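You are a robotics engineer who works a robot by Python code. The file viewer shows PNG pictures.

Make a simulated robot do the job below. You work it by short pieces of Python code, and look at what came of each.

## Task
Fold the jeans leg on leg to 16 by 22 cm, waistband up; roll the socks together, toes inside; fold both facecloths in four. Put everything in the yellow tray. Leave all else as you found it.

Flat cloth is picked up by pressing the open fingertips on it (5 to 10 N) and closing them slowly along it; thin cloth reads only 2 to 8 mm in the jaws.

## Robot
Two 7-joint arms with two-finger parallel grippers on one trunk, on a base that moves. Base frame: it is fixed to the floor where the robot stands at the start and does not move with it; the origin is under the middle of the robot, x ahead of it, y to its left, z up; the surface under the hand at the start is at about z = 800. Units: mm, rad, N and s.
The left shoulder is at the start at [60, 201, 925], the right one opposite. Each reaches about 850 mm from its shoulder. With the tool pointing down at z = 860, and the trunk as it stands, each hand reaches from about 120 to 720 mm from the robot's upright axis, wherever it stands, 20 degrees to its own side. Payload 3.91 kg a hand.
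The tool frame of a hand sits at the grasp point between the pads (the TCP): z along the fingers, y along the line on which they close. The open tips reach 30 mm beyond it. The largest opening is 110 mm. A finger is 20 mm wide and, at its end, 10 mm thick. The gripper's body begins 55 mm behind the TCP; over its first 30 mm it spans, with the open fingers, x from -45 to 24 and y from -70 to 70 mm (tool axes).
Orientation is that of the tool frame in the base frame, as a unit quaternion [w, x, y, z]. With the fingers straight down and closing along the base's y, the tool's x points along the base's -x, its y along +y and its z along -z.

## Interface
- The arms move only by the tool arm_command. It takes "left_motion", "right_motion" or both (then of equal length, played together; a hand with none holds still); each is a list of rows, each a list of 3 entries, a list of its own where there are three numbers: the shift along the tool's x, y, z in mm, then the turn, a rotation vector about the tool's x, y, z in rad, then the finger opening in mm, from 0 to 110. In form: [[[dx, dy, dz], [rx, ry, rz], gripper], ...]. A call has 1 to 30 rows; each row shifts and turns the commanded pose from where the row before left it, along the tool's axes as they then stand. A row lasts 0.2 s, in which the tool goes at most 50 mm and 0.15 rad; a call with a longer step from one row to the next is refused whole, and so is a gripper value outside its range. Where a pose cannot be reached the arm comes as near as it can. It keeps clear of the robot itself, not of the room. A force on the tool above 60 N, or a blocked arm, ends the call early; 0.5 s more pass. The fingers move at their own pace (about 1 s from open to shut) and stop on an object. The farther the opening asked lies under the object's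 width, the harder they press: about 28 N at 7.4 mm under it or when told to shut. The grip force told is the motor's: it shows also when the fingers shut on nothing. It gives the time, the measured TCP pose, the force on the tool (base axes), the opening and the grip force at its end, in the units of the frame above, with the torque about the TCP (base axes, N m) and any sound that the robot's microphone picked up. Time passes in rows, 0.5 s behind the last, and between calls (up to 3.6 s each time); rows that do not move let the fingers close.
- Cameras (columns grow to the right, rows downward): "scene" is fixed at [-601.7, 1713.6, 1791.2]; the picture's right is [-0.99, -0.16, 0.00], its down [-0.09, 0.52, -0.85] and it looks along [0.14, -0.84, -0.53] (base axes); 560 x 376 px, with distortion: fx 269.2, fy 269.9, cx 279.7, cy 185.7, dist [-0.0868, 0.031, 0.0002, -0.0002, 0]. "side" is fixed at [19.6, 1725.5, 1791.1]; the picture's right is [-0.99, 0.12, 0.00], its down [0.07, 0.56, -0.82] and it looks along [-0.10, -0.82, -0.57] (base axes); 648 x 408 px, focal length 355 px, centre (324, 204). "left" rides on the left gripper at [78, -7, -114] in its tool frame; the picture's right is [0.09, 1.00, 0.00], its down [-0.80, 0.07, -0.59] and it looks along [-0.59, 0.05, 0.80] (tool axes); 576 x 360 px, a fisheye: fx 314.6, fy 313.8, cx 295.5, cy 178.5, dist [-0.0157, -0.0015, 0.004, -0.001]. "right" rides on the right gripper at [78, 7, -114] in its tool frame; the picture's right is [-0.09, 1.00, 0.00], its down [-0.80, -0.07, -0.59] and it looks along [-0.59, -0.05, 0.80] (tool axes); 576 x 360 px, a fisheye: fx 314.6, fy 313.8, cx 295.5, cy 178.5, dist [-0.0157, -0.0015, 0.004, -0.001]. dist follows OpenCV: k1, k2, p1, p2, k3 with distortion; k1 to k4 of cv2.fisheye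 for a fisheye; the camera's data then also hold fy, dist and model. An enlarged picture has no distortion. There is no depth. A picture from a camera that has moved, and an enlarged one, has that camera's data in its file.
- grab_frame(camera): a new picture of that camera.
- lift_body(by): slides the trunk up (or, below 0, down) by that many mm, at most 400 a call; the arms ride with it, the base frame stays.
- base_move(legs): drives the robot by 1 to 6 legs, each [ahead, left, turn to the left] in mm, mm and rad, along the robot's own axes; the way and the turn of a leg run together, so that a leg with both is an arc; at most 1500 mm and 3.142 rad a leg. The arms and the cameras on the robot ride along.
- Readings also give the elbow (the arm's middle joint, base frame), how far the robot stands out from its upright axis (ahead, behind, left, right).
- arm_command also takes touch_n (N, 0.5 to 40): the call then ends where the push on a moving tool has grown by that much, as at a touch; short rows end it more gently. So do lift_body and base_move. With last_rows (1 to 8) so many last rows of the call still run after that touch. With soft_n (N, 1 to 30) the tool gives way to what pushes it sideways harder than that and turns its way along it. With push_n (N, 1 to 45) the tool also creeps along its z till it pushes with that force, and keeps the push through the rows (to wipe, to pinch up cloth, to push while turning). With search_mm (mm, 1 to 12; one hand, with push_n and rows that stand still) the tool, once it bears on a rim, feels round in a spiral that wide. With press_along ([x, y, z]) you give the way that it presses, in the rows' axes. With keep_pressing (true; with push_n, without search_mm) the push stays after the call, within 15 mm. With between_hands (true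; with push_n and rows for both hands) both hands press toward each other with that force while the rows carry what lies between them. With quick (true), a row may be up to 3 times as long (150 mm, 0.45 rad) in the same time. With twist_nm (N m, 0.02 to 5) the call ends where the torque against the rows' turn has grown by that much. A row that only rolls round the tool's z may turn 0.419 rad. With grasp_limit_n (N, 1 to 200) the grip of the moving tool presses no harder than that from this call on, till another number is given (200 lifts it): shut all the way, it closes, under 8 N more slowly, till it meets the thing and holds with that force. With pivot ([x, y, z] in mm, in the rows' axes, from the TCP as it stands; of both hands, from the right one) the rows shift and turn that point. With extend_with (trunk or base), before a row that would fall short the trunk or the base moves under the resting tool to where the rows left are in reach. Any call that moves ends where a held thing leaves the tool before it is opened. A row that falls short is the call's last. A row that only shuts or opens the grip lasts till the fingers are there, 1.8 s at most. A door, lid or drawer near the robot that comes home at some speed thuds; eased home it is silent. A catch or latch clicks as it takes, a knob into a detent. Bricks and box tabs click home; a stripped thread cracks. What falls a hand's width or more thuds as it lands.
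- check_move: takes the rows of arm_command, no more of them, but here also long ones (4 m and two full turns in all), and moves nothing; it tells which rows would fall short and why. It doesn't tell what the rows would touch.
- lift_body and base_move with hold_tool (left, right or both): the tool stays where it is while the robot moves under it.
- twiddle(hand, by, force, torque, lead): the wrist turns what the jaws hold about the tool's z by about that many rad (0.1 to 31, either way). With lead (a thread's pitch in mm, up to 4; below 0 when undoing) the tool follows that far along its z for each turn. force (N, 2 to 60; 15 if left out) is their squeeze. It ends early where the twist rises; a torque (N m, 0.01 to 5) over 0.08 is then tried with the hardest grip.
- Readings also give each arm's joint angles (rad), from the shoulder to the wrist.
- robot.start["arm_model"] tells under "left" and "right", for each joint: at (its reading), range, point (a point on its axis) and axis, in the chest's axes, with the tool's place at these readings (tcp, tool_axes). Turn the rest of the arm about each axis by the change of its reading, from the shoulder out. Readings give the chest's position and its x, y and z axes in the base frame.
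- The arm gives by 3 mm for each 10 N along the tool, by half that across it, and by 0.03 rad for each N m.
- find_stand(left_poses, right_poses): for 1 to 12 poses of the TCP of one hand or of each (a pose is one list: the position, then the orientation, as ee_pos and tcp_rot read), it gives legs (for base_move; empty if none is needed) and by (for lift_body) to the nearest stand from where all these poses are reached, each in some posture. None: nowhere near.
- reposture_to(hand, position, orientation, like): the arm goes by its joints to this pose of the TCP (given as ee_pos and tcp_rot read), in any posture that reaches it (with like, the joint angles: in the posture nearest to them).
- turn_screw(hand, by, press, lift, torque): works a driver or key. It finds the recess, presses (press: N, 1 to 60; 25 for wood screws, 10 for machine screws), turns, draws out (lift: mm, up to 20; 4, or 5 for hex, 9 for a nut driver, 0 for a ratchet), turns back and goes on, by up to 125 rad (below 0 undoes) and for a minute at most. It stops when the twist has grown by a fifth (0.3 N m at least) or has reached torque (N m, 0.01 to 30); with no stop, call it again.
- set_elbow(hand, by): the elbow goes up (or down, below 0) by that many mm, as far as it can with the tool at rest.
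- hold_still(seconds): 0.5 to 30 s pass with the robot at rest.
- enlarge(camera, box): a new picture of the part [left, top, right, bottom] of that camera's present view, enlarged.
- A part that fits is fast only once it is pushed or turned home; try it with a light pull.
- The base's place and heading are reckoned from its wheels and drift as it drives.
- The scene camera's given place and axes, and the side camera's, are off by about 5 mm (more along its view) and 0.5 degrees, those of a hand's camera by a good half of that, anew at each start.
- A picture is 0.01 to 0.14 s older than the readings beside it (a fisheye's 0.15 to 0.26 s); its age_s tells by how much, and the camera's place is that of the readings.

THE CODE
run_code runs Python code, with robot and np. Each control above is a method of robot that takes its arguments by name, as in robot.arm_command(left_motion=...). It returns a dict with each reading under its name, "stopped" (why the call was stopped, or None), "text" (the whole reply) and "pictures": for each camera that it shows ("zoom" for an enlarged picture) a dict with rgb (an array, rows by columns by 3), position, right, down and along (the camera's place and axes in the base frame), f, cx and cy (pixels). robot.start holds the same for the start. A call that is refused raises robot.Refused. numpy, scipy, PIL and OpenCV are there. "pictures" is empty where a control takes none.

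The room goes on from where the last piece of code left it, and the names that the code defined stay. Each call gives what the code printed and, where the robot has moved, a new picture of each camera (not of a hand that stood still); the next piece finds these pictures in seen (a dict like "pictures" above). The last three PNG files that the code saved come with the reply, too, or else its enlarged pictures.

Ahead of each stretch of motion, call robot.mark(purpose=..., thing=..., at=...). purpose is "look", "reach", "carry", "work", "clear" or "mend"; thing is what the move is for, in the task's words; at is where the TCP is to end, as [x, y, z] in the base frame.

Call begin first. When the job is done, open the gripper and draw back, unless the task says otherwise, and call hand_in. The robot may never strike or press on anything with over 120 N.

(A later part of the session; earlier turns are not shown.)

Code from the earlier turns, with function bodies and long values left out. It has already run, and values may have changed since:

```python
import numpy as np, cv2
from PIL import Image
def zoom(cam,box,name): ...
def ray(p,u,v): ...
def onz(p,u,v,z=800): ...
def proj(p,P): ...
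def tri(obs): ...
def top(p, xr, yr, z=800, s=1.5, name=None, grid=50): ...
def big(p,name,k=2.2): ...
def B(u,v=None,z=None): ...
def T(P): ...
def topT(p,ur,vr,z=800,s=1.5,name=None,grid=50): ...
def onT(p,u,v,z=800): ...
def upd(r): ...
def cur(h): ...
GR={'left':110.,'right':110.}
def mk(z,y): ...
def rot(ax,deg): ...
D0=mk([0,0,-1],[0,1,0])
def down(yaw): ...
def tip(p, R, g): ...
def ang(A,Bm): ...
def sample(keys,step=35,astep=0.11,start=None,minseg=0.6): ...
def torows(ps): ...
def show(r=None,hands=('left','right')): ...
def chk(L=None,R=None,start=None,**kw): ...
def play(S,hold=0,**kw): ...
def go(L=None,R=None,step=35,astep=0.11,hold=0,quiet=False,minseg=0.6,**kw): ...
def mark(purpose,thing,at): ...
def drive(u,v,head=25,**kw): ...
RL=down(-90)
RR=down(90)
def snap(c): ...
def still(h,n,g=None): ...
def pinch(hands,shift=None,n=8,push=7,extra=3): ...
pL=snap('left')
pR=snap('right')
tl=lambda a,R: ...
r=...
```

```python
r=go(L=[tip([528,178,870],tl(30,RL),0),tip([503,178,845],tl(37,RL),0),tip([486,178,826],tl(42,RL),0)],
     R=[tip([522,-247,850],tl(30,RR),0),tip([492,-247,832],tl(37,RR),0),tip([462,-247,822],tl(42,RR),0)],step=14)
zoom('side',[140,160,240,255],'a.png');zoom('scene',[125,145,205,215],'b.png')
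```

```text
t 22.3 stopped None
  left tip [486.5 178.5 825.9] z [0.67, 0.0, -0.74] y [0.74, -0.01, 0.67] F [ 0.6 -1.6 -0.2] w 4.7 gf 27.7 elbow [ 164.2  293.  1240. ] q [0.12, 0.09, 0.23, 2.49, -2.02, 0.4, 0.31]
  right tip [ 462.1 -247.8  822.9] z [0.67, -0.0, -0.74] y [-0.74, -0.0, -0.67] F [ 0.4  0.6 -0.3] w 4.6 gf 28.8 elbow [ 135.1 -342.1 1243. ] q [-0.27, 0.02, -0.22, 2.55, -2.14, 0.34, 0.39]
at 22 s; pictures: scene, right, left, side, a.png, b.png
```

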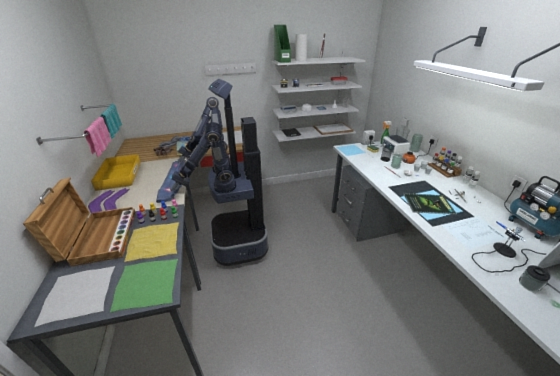

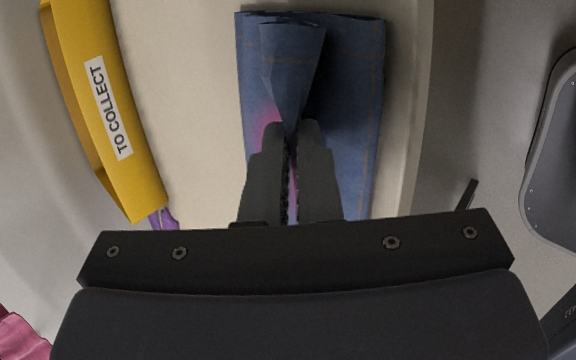

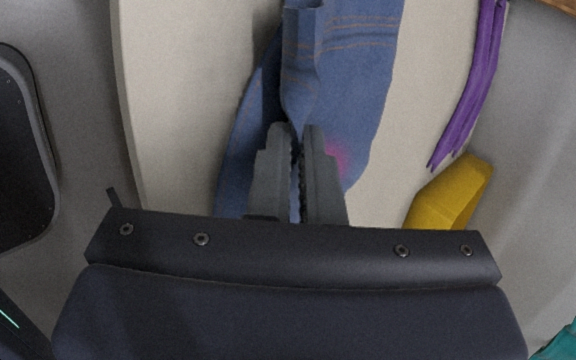

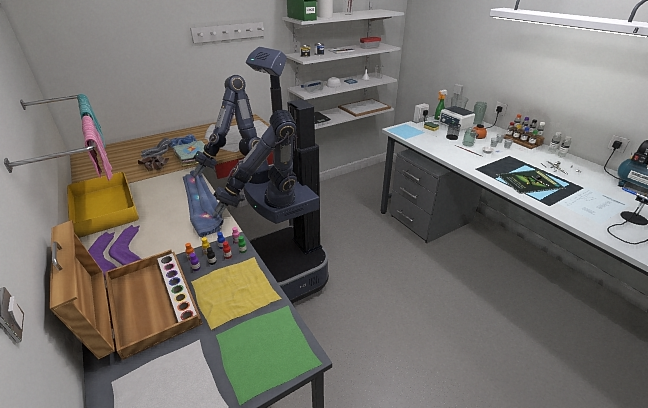

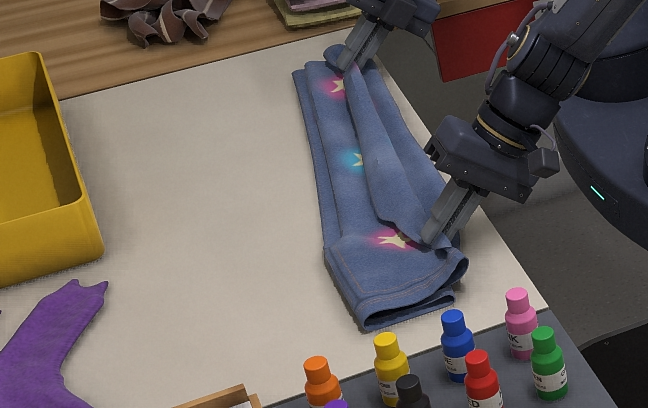

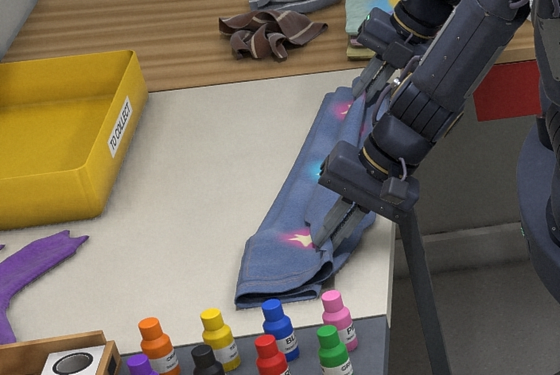

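```python
r=go(L=[tip([490,178,824],tl(42,RL),0),tip([487,178,830],tl(42,RL),25),tip([482,178,838],tl(42,RL),48)],
     R=[tip([472,-247,820],tl(42,RR),0),tip([469,-247,827],tl(42,RR),25),tip([464,-247,835],tl(42,RR),48)],step=4,minseg=2)
zoom('side',[140,160,240,255],'a.png');zoom('scene',[125,145,205,215],'b.png')
```

```text
t 24.4 stopped None
  left tip [481.7 178.1 837.8] z [0.67, 0.0, -0.74] y [0.74, 0.01, 0.67] F [ 0.2 -0.2 -0.2] w 48.2 gf 0.0 elbow [ 144.6  291.2 1242. ] q [0.1, 0.03, 0.23, 2.49, -1.86, 0.38, 0.18]
  right tip [ 464.1 -247.4  834.6] z [0.67, 0.0, -0.74] y [-0.74, 0.0, -0.67] F [-0.  -0.8  0. ] w 48.2 gf 0.1 elbow [ 121.3 -345.6 1241. ] q [-0.29, -0.02, -0.22, 2.53, -1.92, 0.32, 0.18]
at 24 s; pictures: scene, right, left, side, a.png, b.png
```

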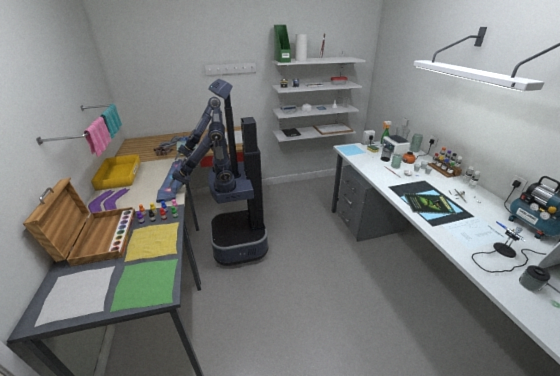

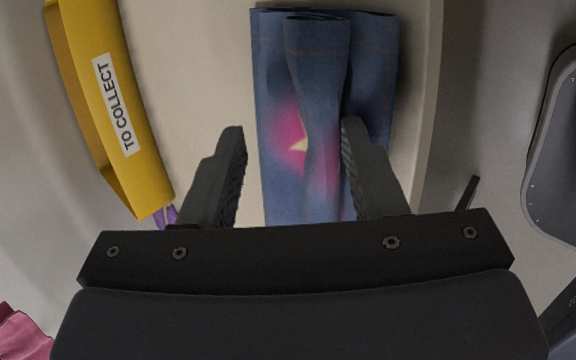

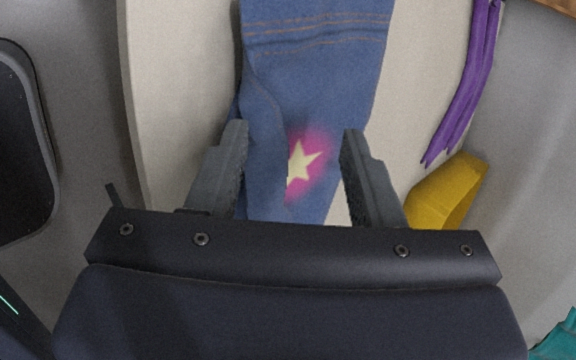

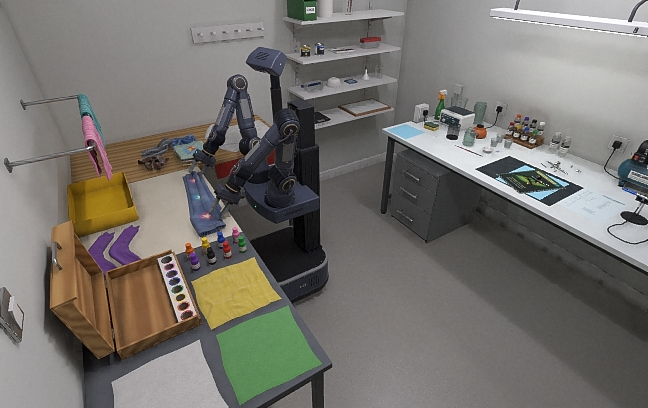

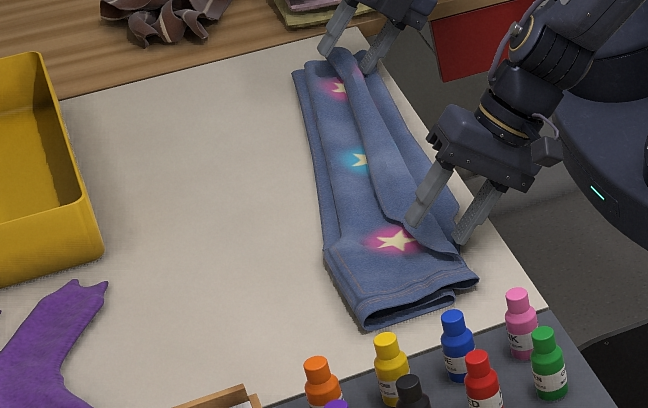

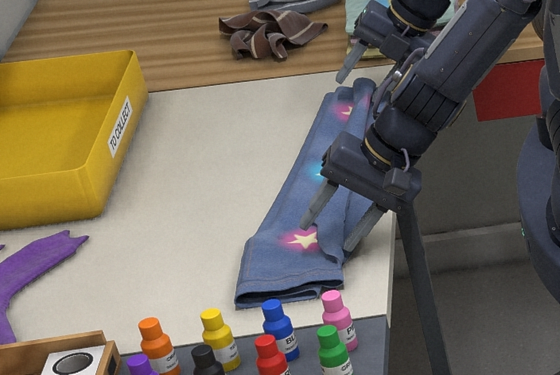

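```python
pL=snap('left');pR=snap('right')
ps=zoom('side',[160,160,240,245],'z.png');pc=zoom('scene',[140,150,200,210],'z2.png')
a=topT(ps,(380,640),(-380,320),z=820,s=1.8,grid=20)
b=topT(pc,(380,640),(-380,320),z=820,s=1.8,grid=20)
Image.fromarray(np.vstack([a,b])).save('a.png')
a=topT(pL,(380,640),(50,320),z=820,s=2.2,grid=20)
b=topT(pR,(380,640),(-380,-110),z=820,s=2.2,grid=20)
Image.fromarray(np.hstack([a,b])).save('b.png')
Image.fromarray(ps['rgb']).save('c.png')
print(T(pL['position']),T(pR['position']))
```

```text
[379.5 255.1 938.4] [ 363.3 -325.3  937. ]
at 24 s; pictures: a.png, b.png, c.png
```

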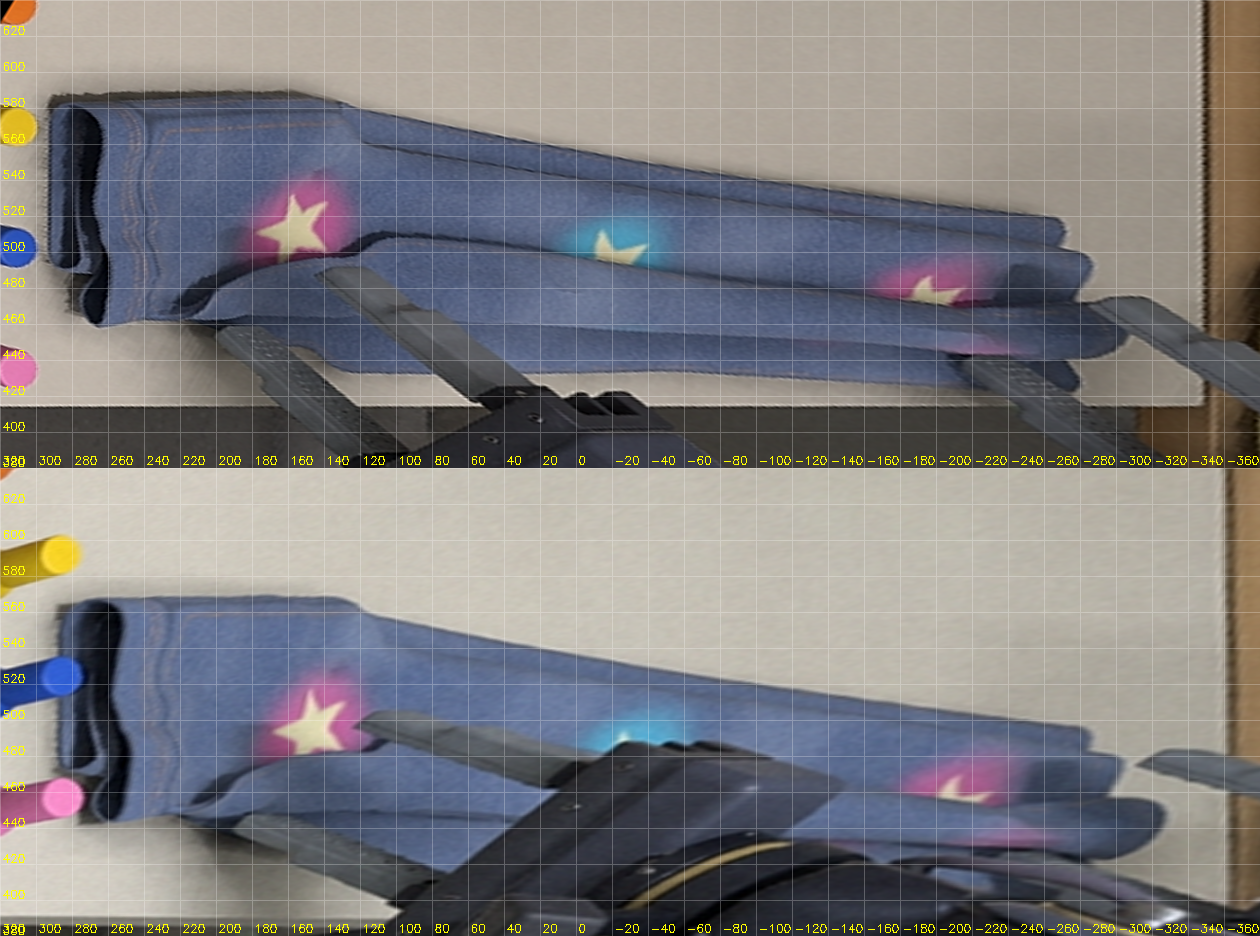

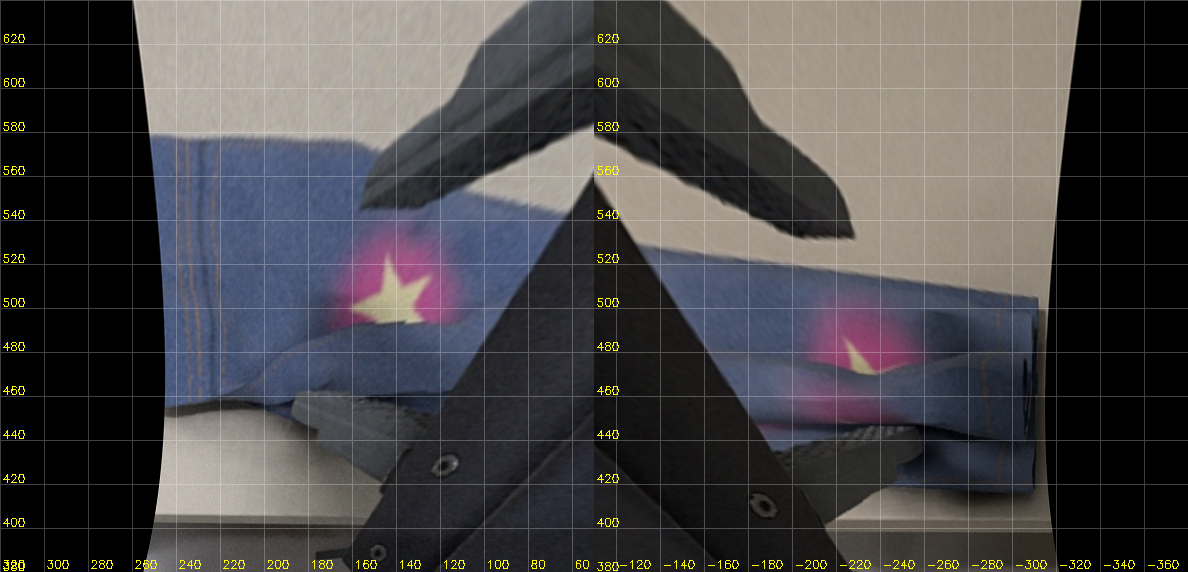

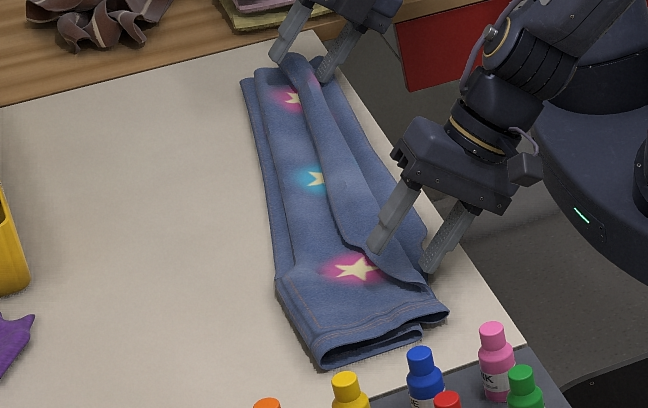

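```python
mark('mend','jeans',[460,140,847])
r=go(L=[tip([478,160,852],tl(20,RL),64),tip([472,140,843],RL,72),tip([472,140,817],RL,72)],
     R=[tip([460,-237,849],tl(20,RR),54),tip([455,-222,841],RR,60),tip([455,-222,816],RR,60)],step=14)
pL=snap('left');pR=snap('right')
big(pL,'a.png',2);big(pR,'b.png',2);zoom('side',[160,160,240,245],'c.png')
```

```text
t 26.8 stopped None
  left tip [471.5 139.7 817.2] z [0.0, -0.0, -1.0] y [1.0, -0.0, 0.0] F [ 0.3 -0.3  0.2] w 72.2 gf 0.1 elbow [ 250.7  286.9 1221. ] q [0.04, 0.35, 0.31, 1.96, -0.53, 1.0, -0.98]
  right tip [ 454.9 -221.8  816.2] z [0.0, -0.0, -1.0] y [-1.0, -0.0, -0.0] F [-0.4 -0.4  0.3] w 60.2 gf 0.0 elbow [ 220.7 -314.7 1238. ] q [-0.29, 0.29, -0.15, 2.02, -0.39, 0.93, -1.19]
at 27 s; pictures: scene, right, left, side, a.png, b.png, c.png
```

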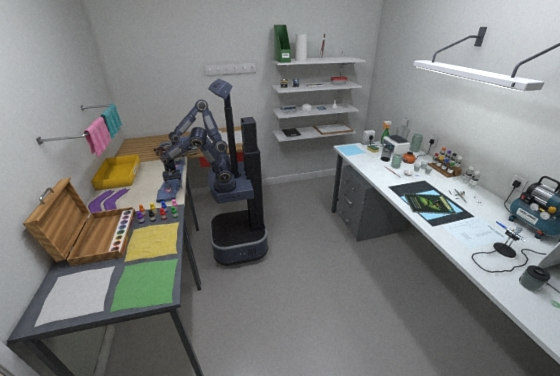

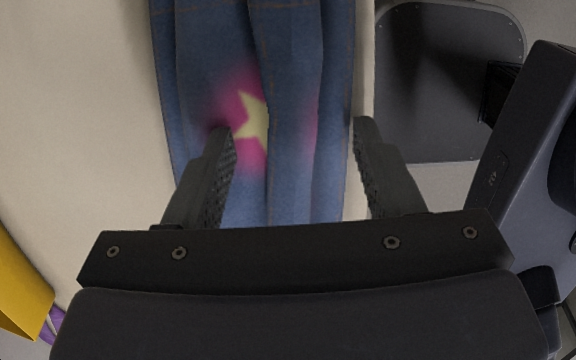

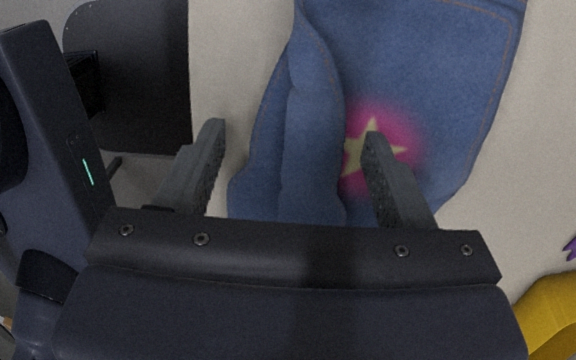

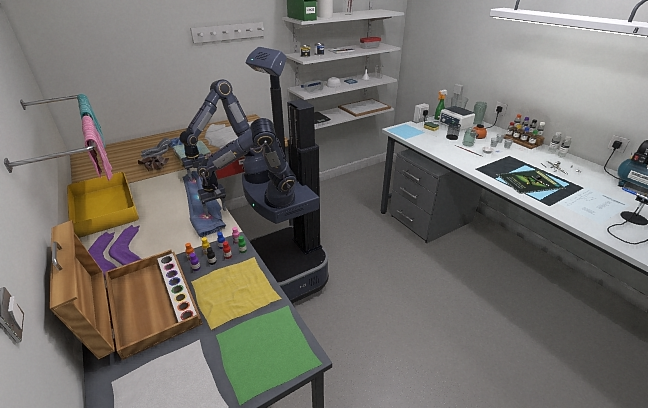

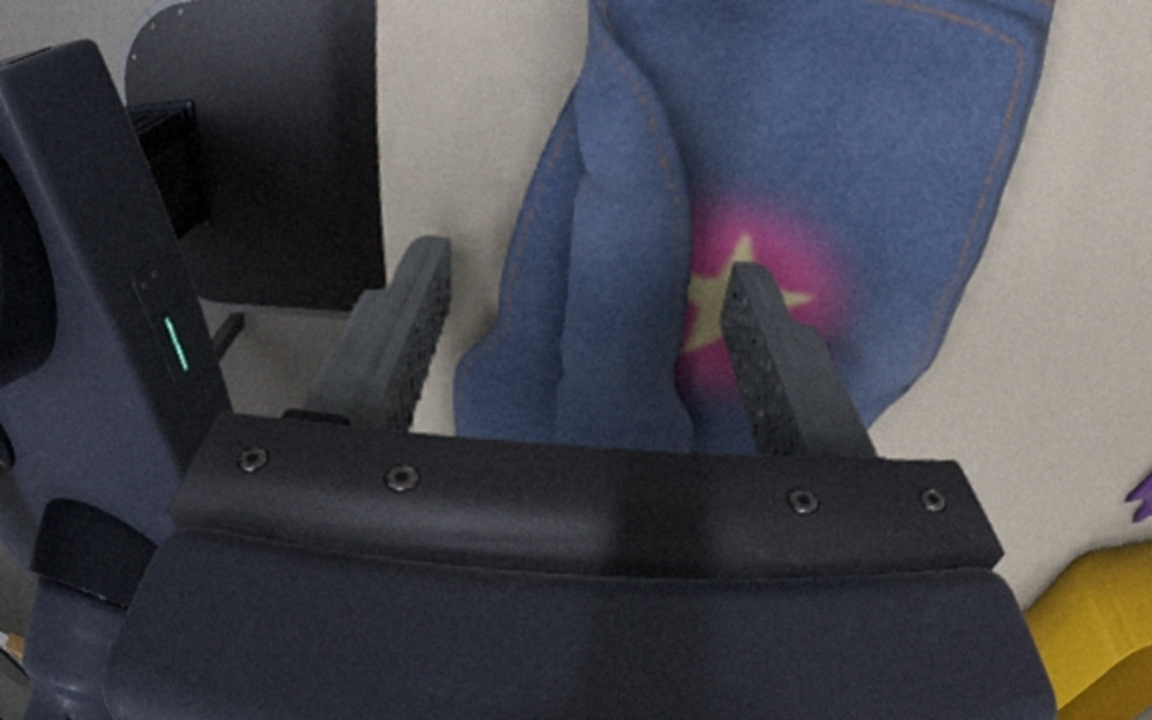

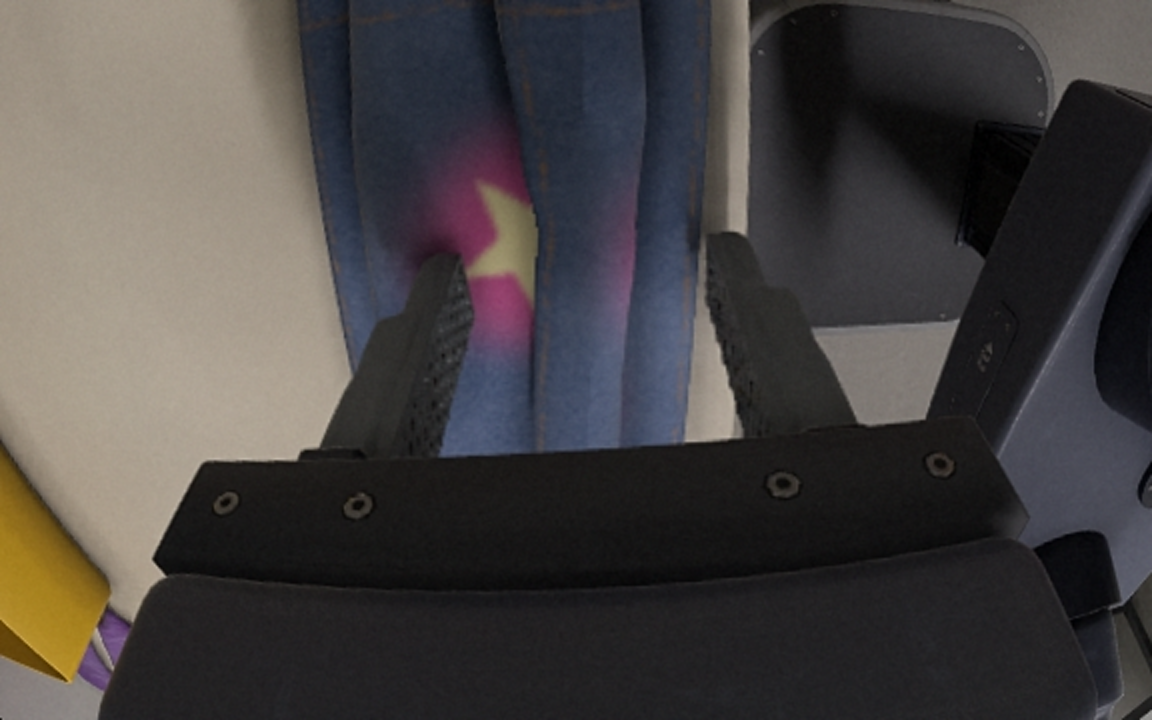

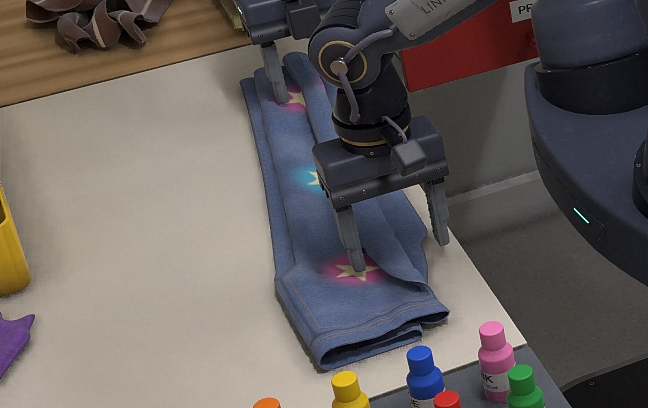

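```python
r=go(L=[tip([463,140,818],RL,0)],R=[tip([446,-222,817],RR,0)],minseg=7,hold=4)
pL=snap('left');pR=snap('right')
big(pL,'a.png',2);big(pR,'b.png',2);zoom('side',[160,160,240,245],'c.png')
```

```text
t 29.1 stopped None
  left tip [463.7 140.3 818. ] z [-0.0, -0.0, -1.0] y [1.0, 0.01, -0.0] F [ 0.5 -0.5  0.1] w 4.1 gf 9.3 elbow [ 244.5  287.6 1223. ] q [0.04, 0.33, 0.31, 1.99, -0.53, 1.0, -0.97]
  right tip [ 446.  -221.5  816.4] z [-0.0, -0.0, -1.0] y [-1.0, 0.0, 0.0] F [-0.  -0.5  0.5] w 7.1 gf 14.6 elbow [ 214.4 -316.3 1240. ] q [-0.3, 0.27, -0.15, 2.04, -0.39, 0.93, -1.18]
at 30 s; pictures: scene, right, left, side, a.png, b.png, c.png
```

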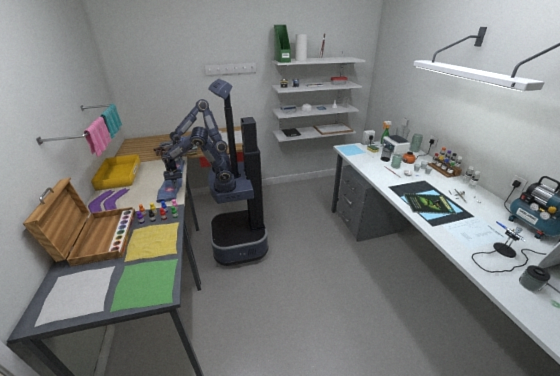

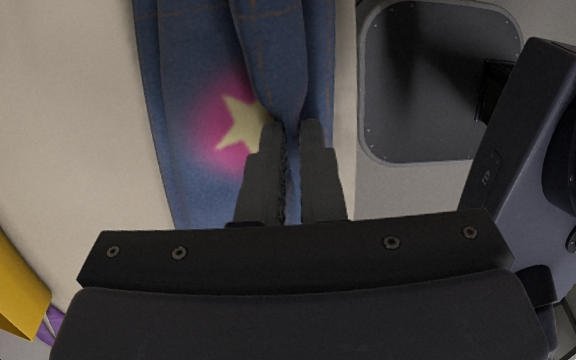

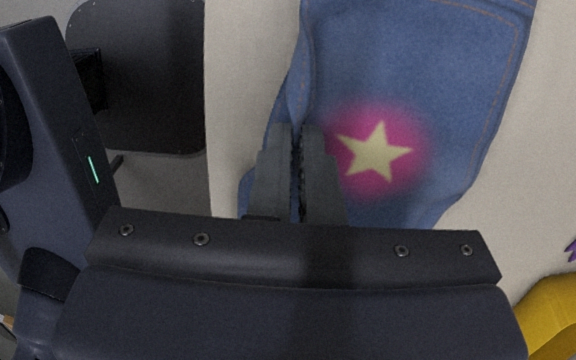

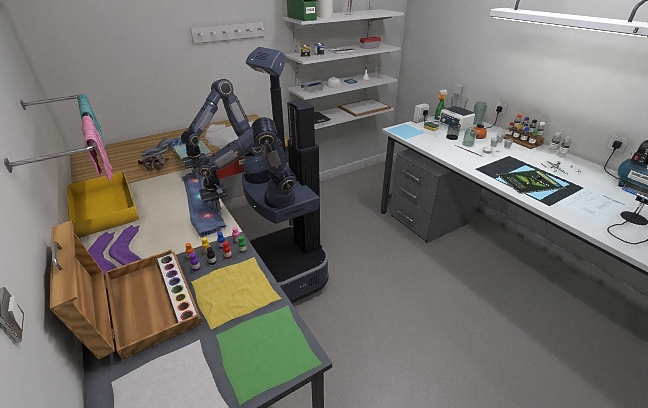

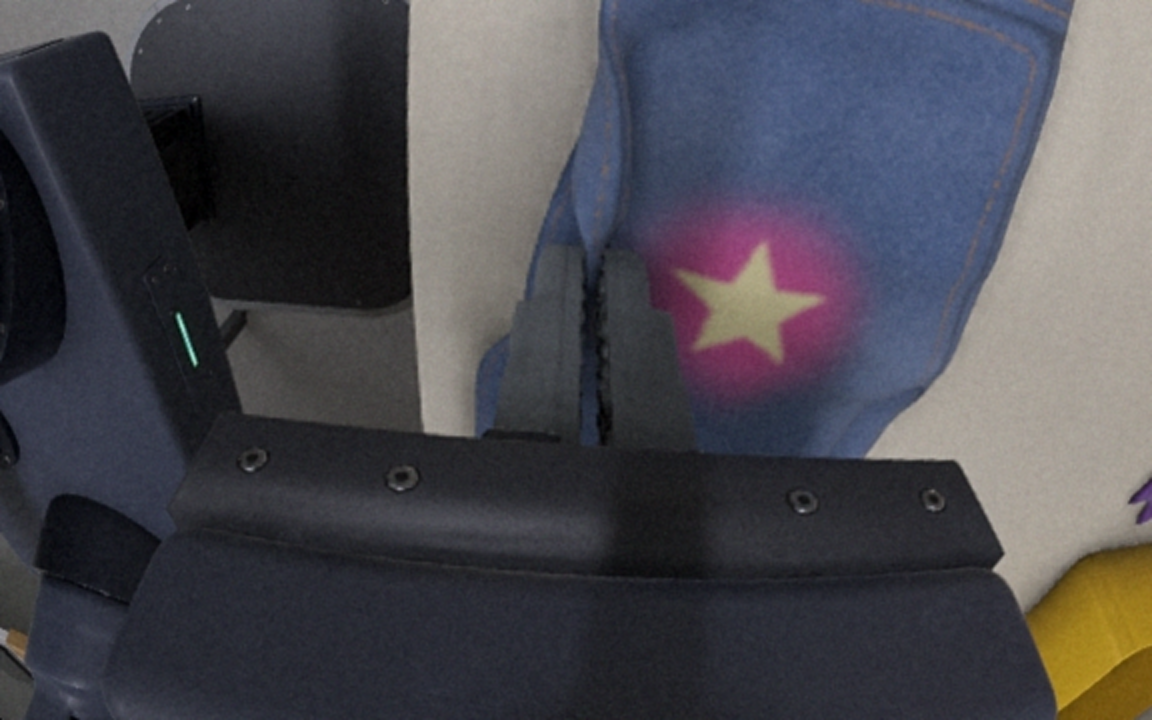

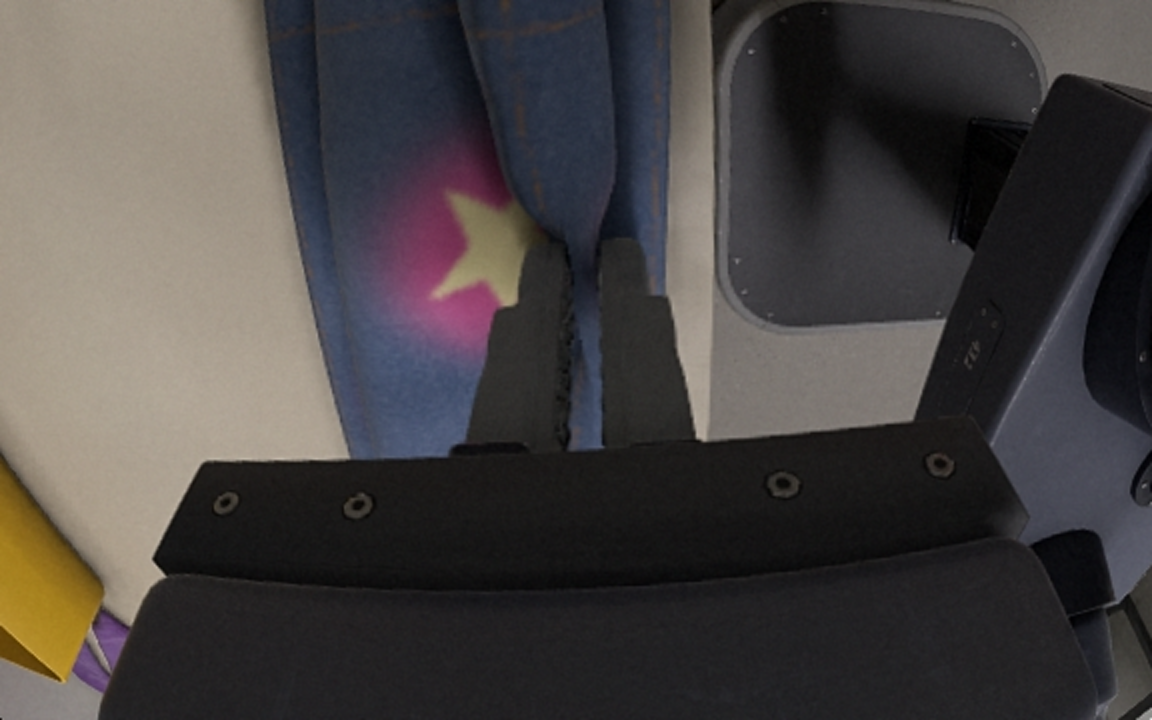

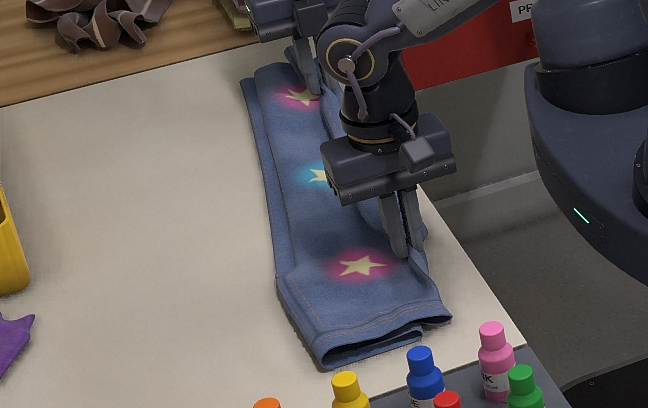

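```python
mark('mend','jeans',[486,140,850])
r=go(L=[tip([485,140,865],RL,0),tip([535,140,905],RL,0),tip([590,140,918],RL,0)],
     R=[tip([465,-222,855],RR,0),tip([505,-222,882],RR,0),tip([540,-222,886],RR,0)],step=18)
pL=snap('left');pR=snap('right')
zoom('scene',[125,145,205,215],'b.png');zoom('side',[150,160,240,245],'c.png')
```

```text
t 32.4 stopped None
  left tip [589.9 138.8 917.3] z [-0.0, 0.01, -1.0] y [1.0, -0.0, -0.0] F [-0.1 -1.3 -0.4] w 4.1 gf 9.3 elbow [ 307.7  267.  1198. ] q [-0.03, 0.54, 0.32, 1.33, -0.5, 1.43, -1.14]
  right tip [ 540.2 -222.5  886.3] z [-0.0, -0.0, -1.0] y [-1.0, 0.0, 0.0] F [ 0.   0.1 -0.3] w 7.0 gf 13.9 elbow [ 255.6 -299.  1230. ] q [-0.3, 0.4, -0.16, 1.59, -0.3, 1.22, -1.31]
at 33 s; pictures: scene, right, left, side, b.png, c.png
```

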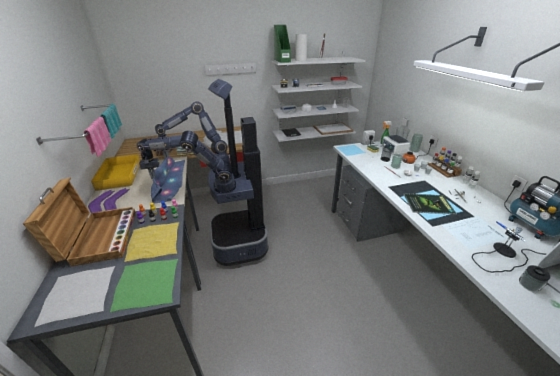

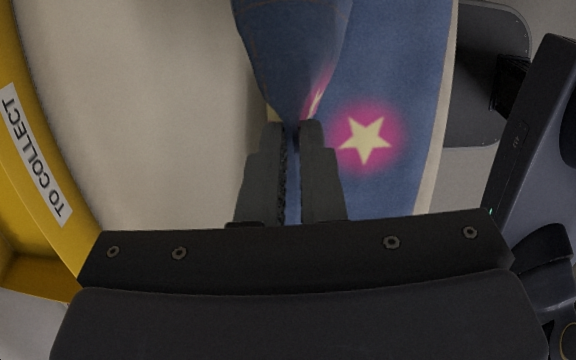

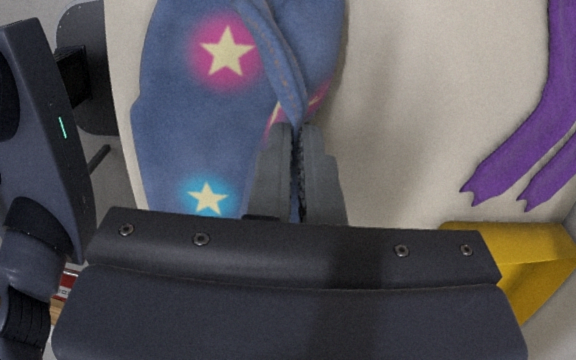

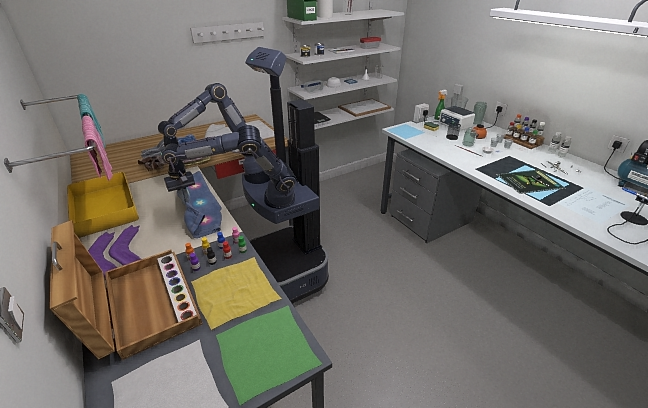

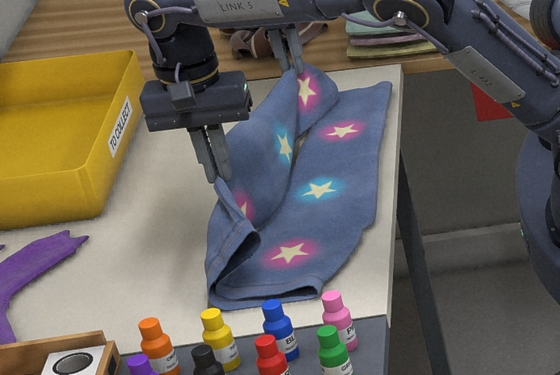

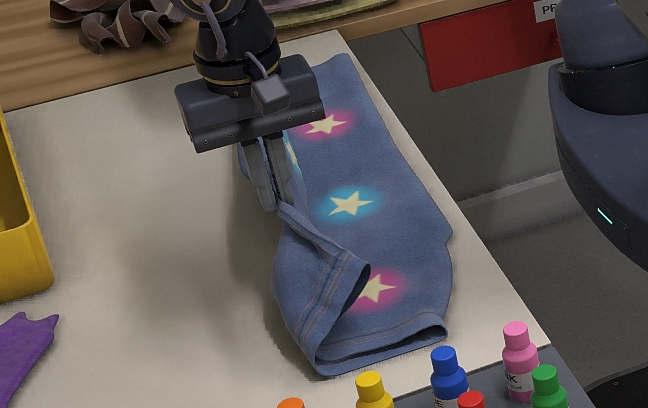

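```python
r=go(L=[tip([560,141,896],tl(12,RL),0),tip([525,142,868],tl(27,RL),0),tip([500,142,842],tl(40,RL),0),tip([488,142,826],tl(46,RL),0)],
     R=[tip([530,-225,864],tl(12,RR),0),tip([506,-228,846],tl(27,RR),0),tip([481,-229,832],tl(40,RR),0),tip([467,-229,823],tl(46,RR),0)],step=14)
pL=snap('left');pR=snap('right')
zoom('scene',[125,145,205,215],'b.png');ps=zoom('side',[160,160,240,245],'c.png')
topT(ps,(380,640),(-380,320),z=815,s=1.8,grid=20,name='a.png')
```

```text
t 36.5 stopped None
  left tip [487.1 141.5 826.1] z [0.72, 0.0, -0.69] y [0.69, 0.0, 0.72] F [ 0.2 -1.9 -0.2] w 4.0 gf 8.4 elbow [ 192.7  283.1 1239. ] q [-0.09, 0.18, 0.19, 2.53, -2.14, 0.57, 0.59]
  right tip [ 466.3 -228.3  822.6] z [0.72, 0.0, -0.69] y [-0.69, 0.0, -0.72] F [ 0.5  1.  -0.4] w 6.1 gf 12.2 elbow [ 155.4 -331.7 1245. ] q [-0.45, 0.09, -0.33, 2.59, -2.4, 0.45, 0.72]
at 37 s; pictures: scene, right, left, side, b.png, c.png, a.png
```

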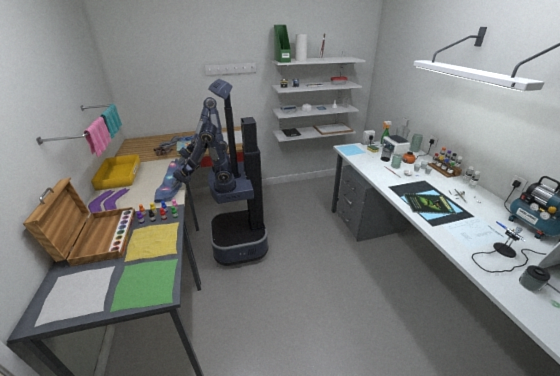

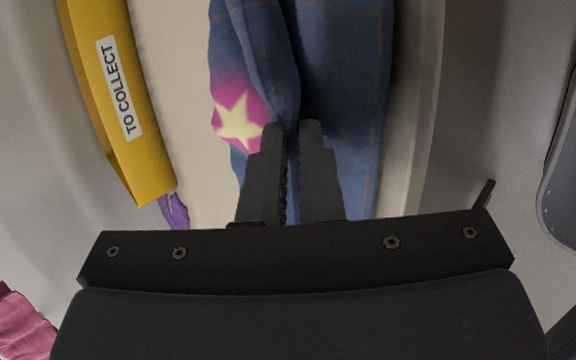

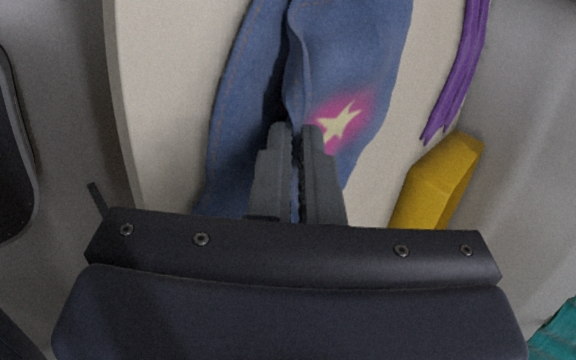

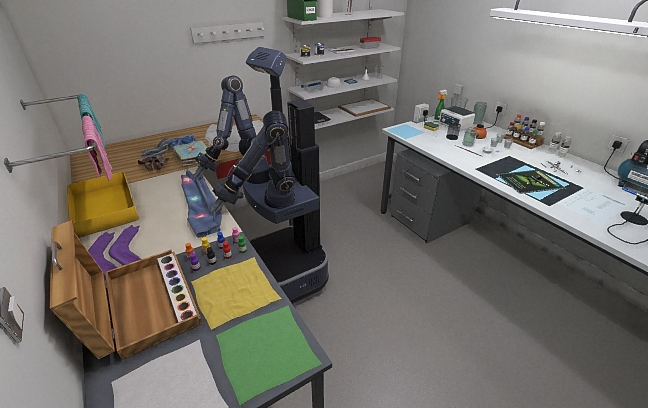

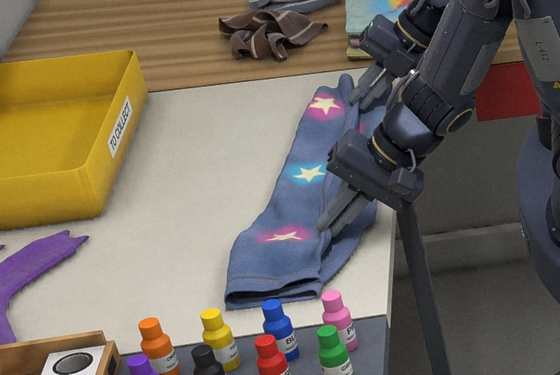

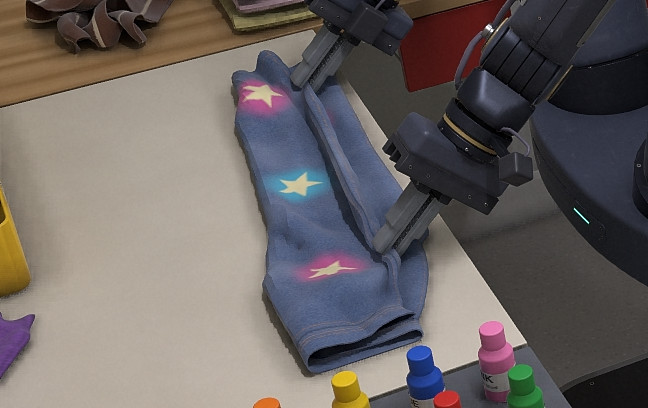

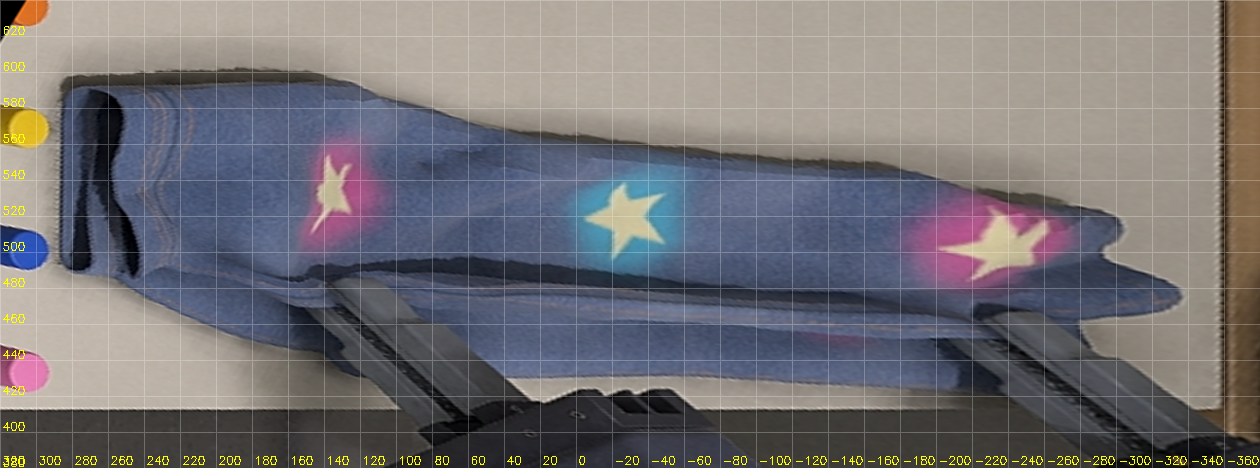

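```python
r=go(L=[tip([473,141,825],tl(46,RL),0),tip([466,141,830],tl(46,RL),24),tip([455,141,836],tl(46,RL),46)],
     R=[tip([452,-229,822],tl(46,RR),0),tip([446,-229,827],tl(46,RR),24),tip([440,-229,833],tl(40,RR),46)],step=5,minseg=2)
pL=snap('left');pR=snap('right')
zoom('scene',[125,145,205,215],'b.png');ps=zoom('side',[160,160,240,245],'c.png')
topT(ps,(380,640),(-380,320),z=815,s=1.8,grid=20,name='a.png')
```

```text
t 38.6 stopped None
  left tip [455.5 141.3 836.1] z [0.72, -0.0, -0.7] y [0.7, 0.0, 0.72] F [ 0.3 -0.3 -0.3] w 45.8 gf 0.0 elbow [ 152.8  287.4 1242. ] q [-0.13, 0.06, 0.22, 2.61, -2.01, 0.56, 0.52]
  right tip [ 440.6 -229.8  833.2] z [0.64, -0.01, -0.77] y [-0.77, -0.0, -0.64] F [-0.2 -0.4 -0.1] w 45.8 gf 0.1 elbow [ 110.3 -352.7 1238. ] q [-0.48, -0.06, -0.28, 2.58, -1.71, 0.41, 0.07]
at 39 s; pictures: scene, right, left, side, b.png, c.png, a.png
```

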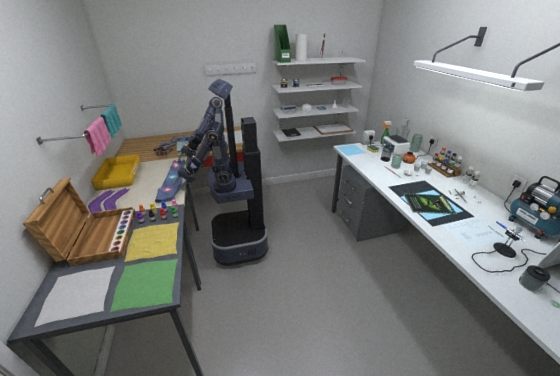

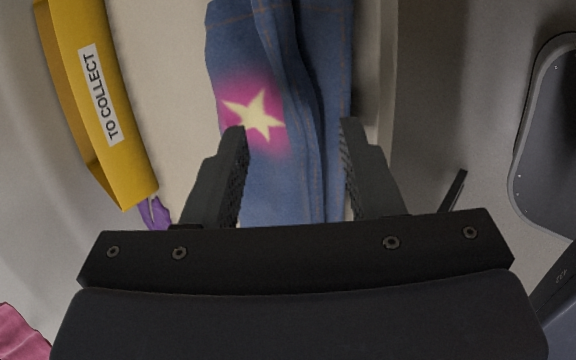

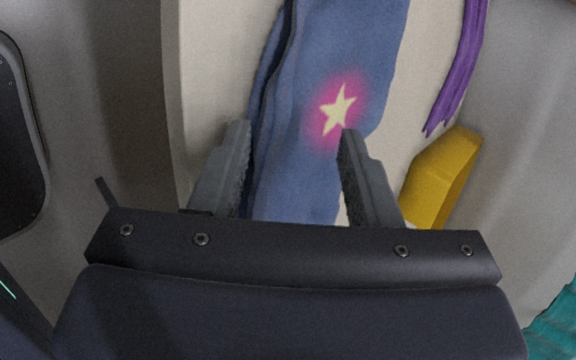

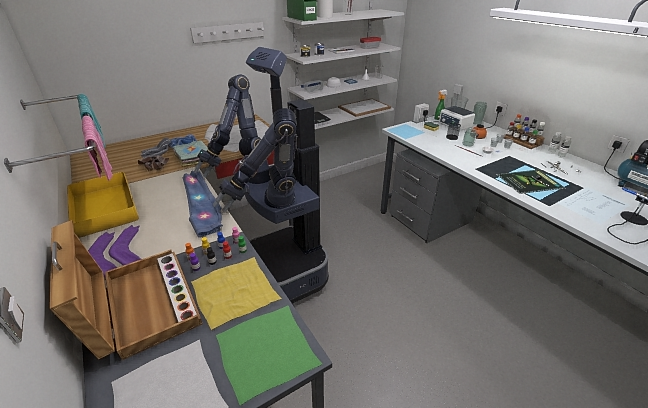

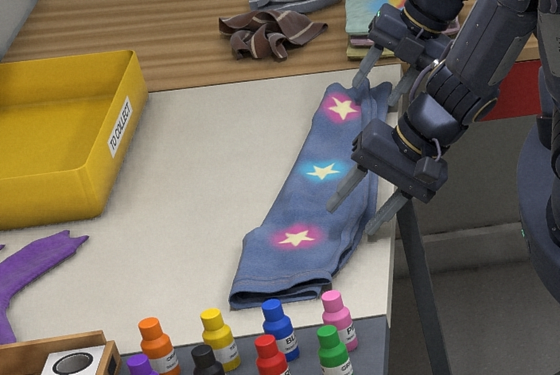

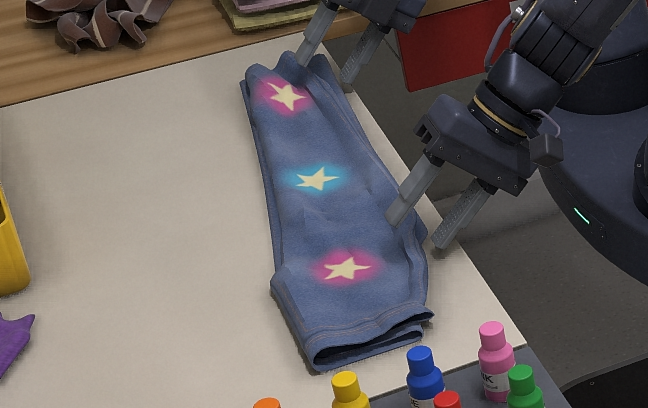

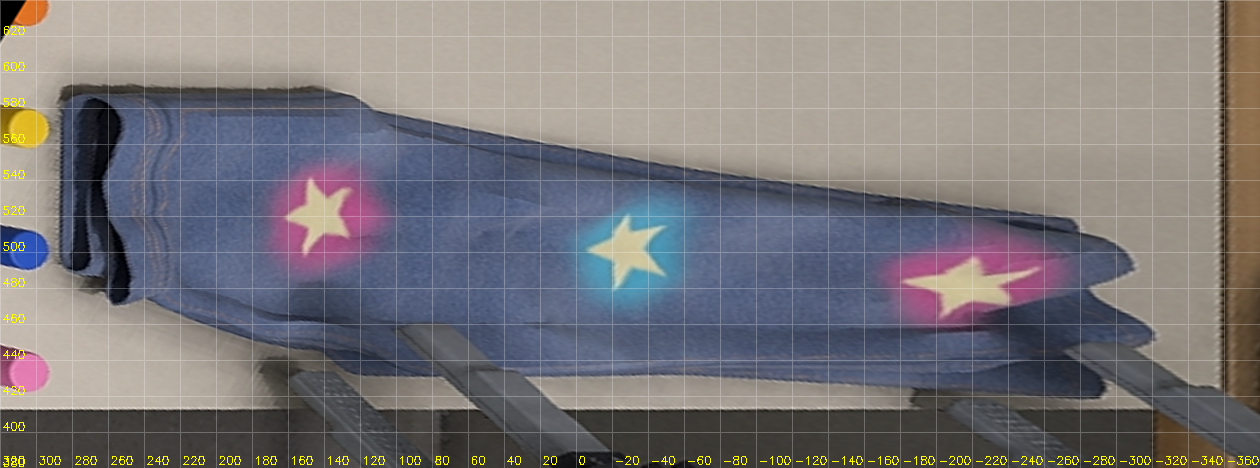

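```python
tu=lambda a,R=D0: rot('u',a)@R
for a in (30,45,60):
    print(a);chk(R=[tip([455,-260,880],down(45),50),tip([470,-295,803],tu(7),50),tip([470,-160,920],tu(-a/2),0),tip([470,-30,840],tu(-a),0)],
                 L=[tip([480,220,900],down(-45),50),tip([520,320,940],D0,50),tip([520,330,940],D0,50),tip([520,330,940],D0,50)])
for a in (30,45,60):
    print(a);chk(L=[tip([480,220,900],down(-45),50),tip([530,240,803],tu(-7),50),tip([530,50,980],tu(a/2),0),tip([530,-90,860],tu(a),0)],
                 R=[tip([455,-260,880],down(45),50),tip([470,-395,950],D0,50),tip([470,-450,950],D0,50),tip([470,-450,950],D0,50)])
```

```text
30
28 rows: every row is in reach
45
28 rows: every row is in reach
60
28 rows: every row is in reach
30
31 rows: every row is in reach
45
31 rows: every row is in reach
60
31 rows: every row is in reach
at 39 s; pictures: scene, side
```

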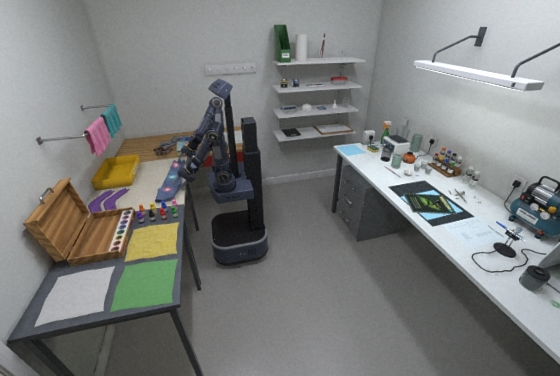

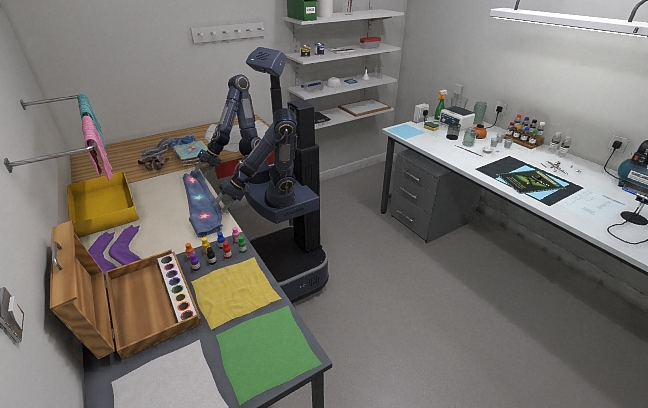

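```python
mark('reach','jeans',[470,-292,885])
r=go(R=[tip([441,-250,834],tl(15,RR),46),tip([441,-258,822],tl(4,RR),46),tip([405,-258,820],tl(4,RR),46),tip([405,-265,862],down(70),46),tip([450,-285,875],down(20),50),tip([470,-292,855],tu(7),50)],
     L=[tip([452,148,855],tl(38,RL),46),tip([455,160,872],tl(30,RL),46),tip([465,195,900],tl(20,down(-75)),46),tip([485,235,920],tl(10,down(-55)),50),tip([520,300,935],down(-10),50),tip([530,315,935],D0,50)],step=[20,12,12,25,30,25])
pL=snap('left');pR=snap('right')
big(pR,'a.png',2);big(pL,'b.png',2);ps=zoom('side',[160,160,240,245],'c.png')
```

```text
t 44.1 stopped None
  left tip [530.3 314.3 936.1] z [-0.0, 0.0, -1.0] y [0.01, 1.0, 0.0] F [ 0.  -0.1  0.4] w 50.5 gf 0.0 elbow [ 223.4  287.5 1230. ] q [0.02, 0.27, -0.13, 1.45, -0.32, 1.38, -0.09]
  right tip [ 470.3 -292.2  854.4] z [-0.0, 0.12, -0.99] y [0.01, 0.99, 0.12] F [-0.2 -0.8  0.2] w 49.0 gf 0.1 elbow [ 198.7 -314.4 1244. ] q [-0.4, 0.23, -0.56, 1.86, -0.12, 1.06, -0.09]
at 44 s; pictures: scene, right, left, side, a.png, b.png, c.png
```

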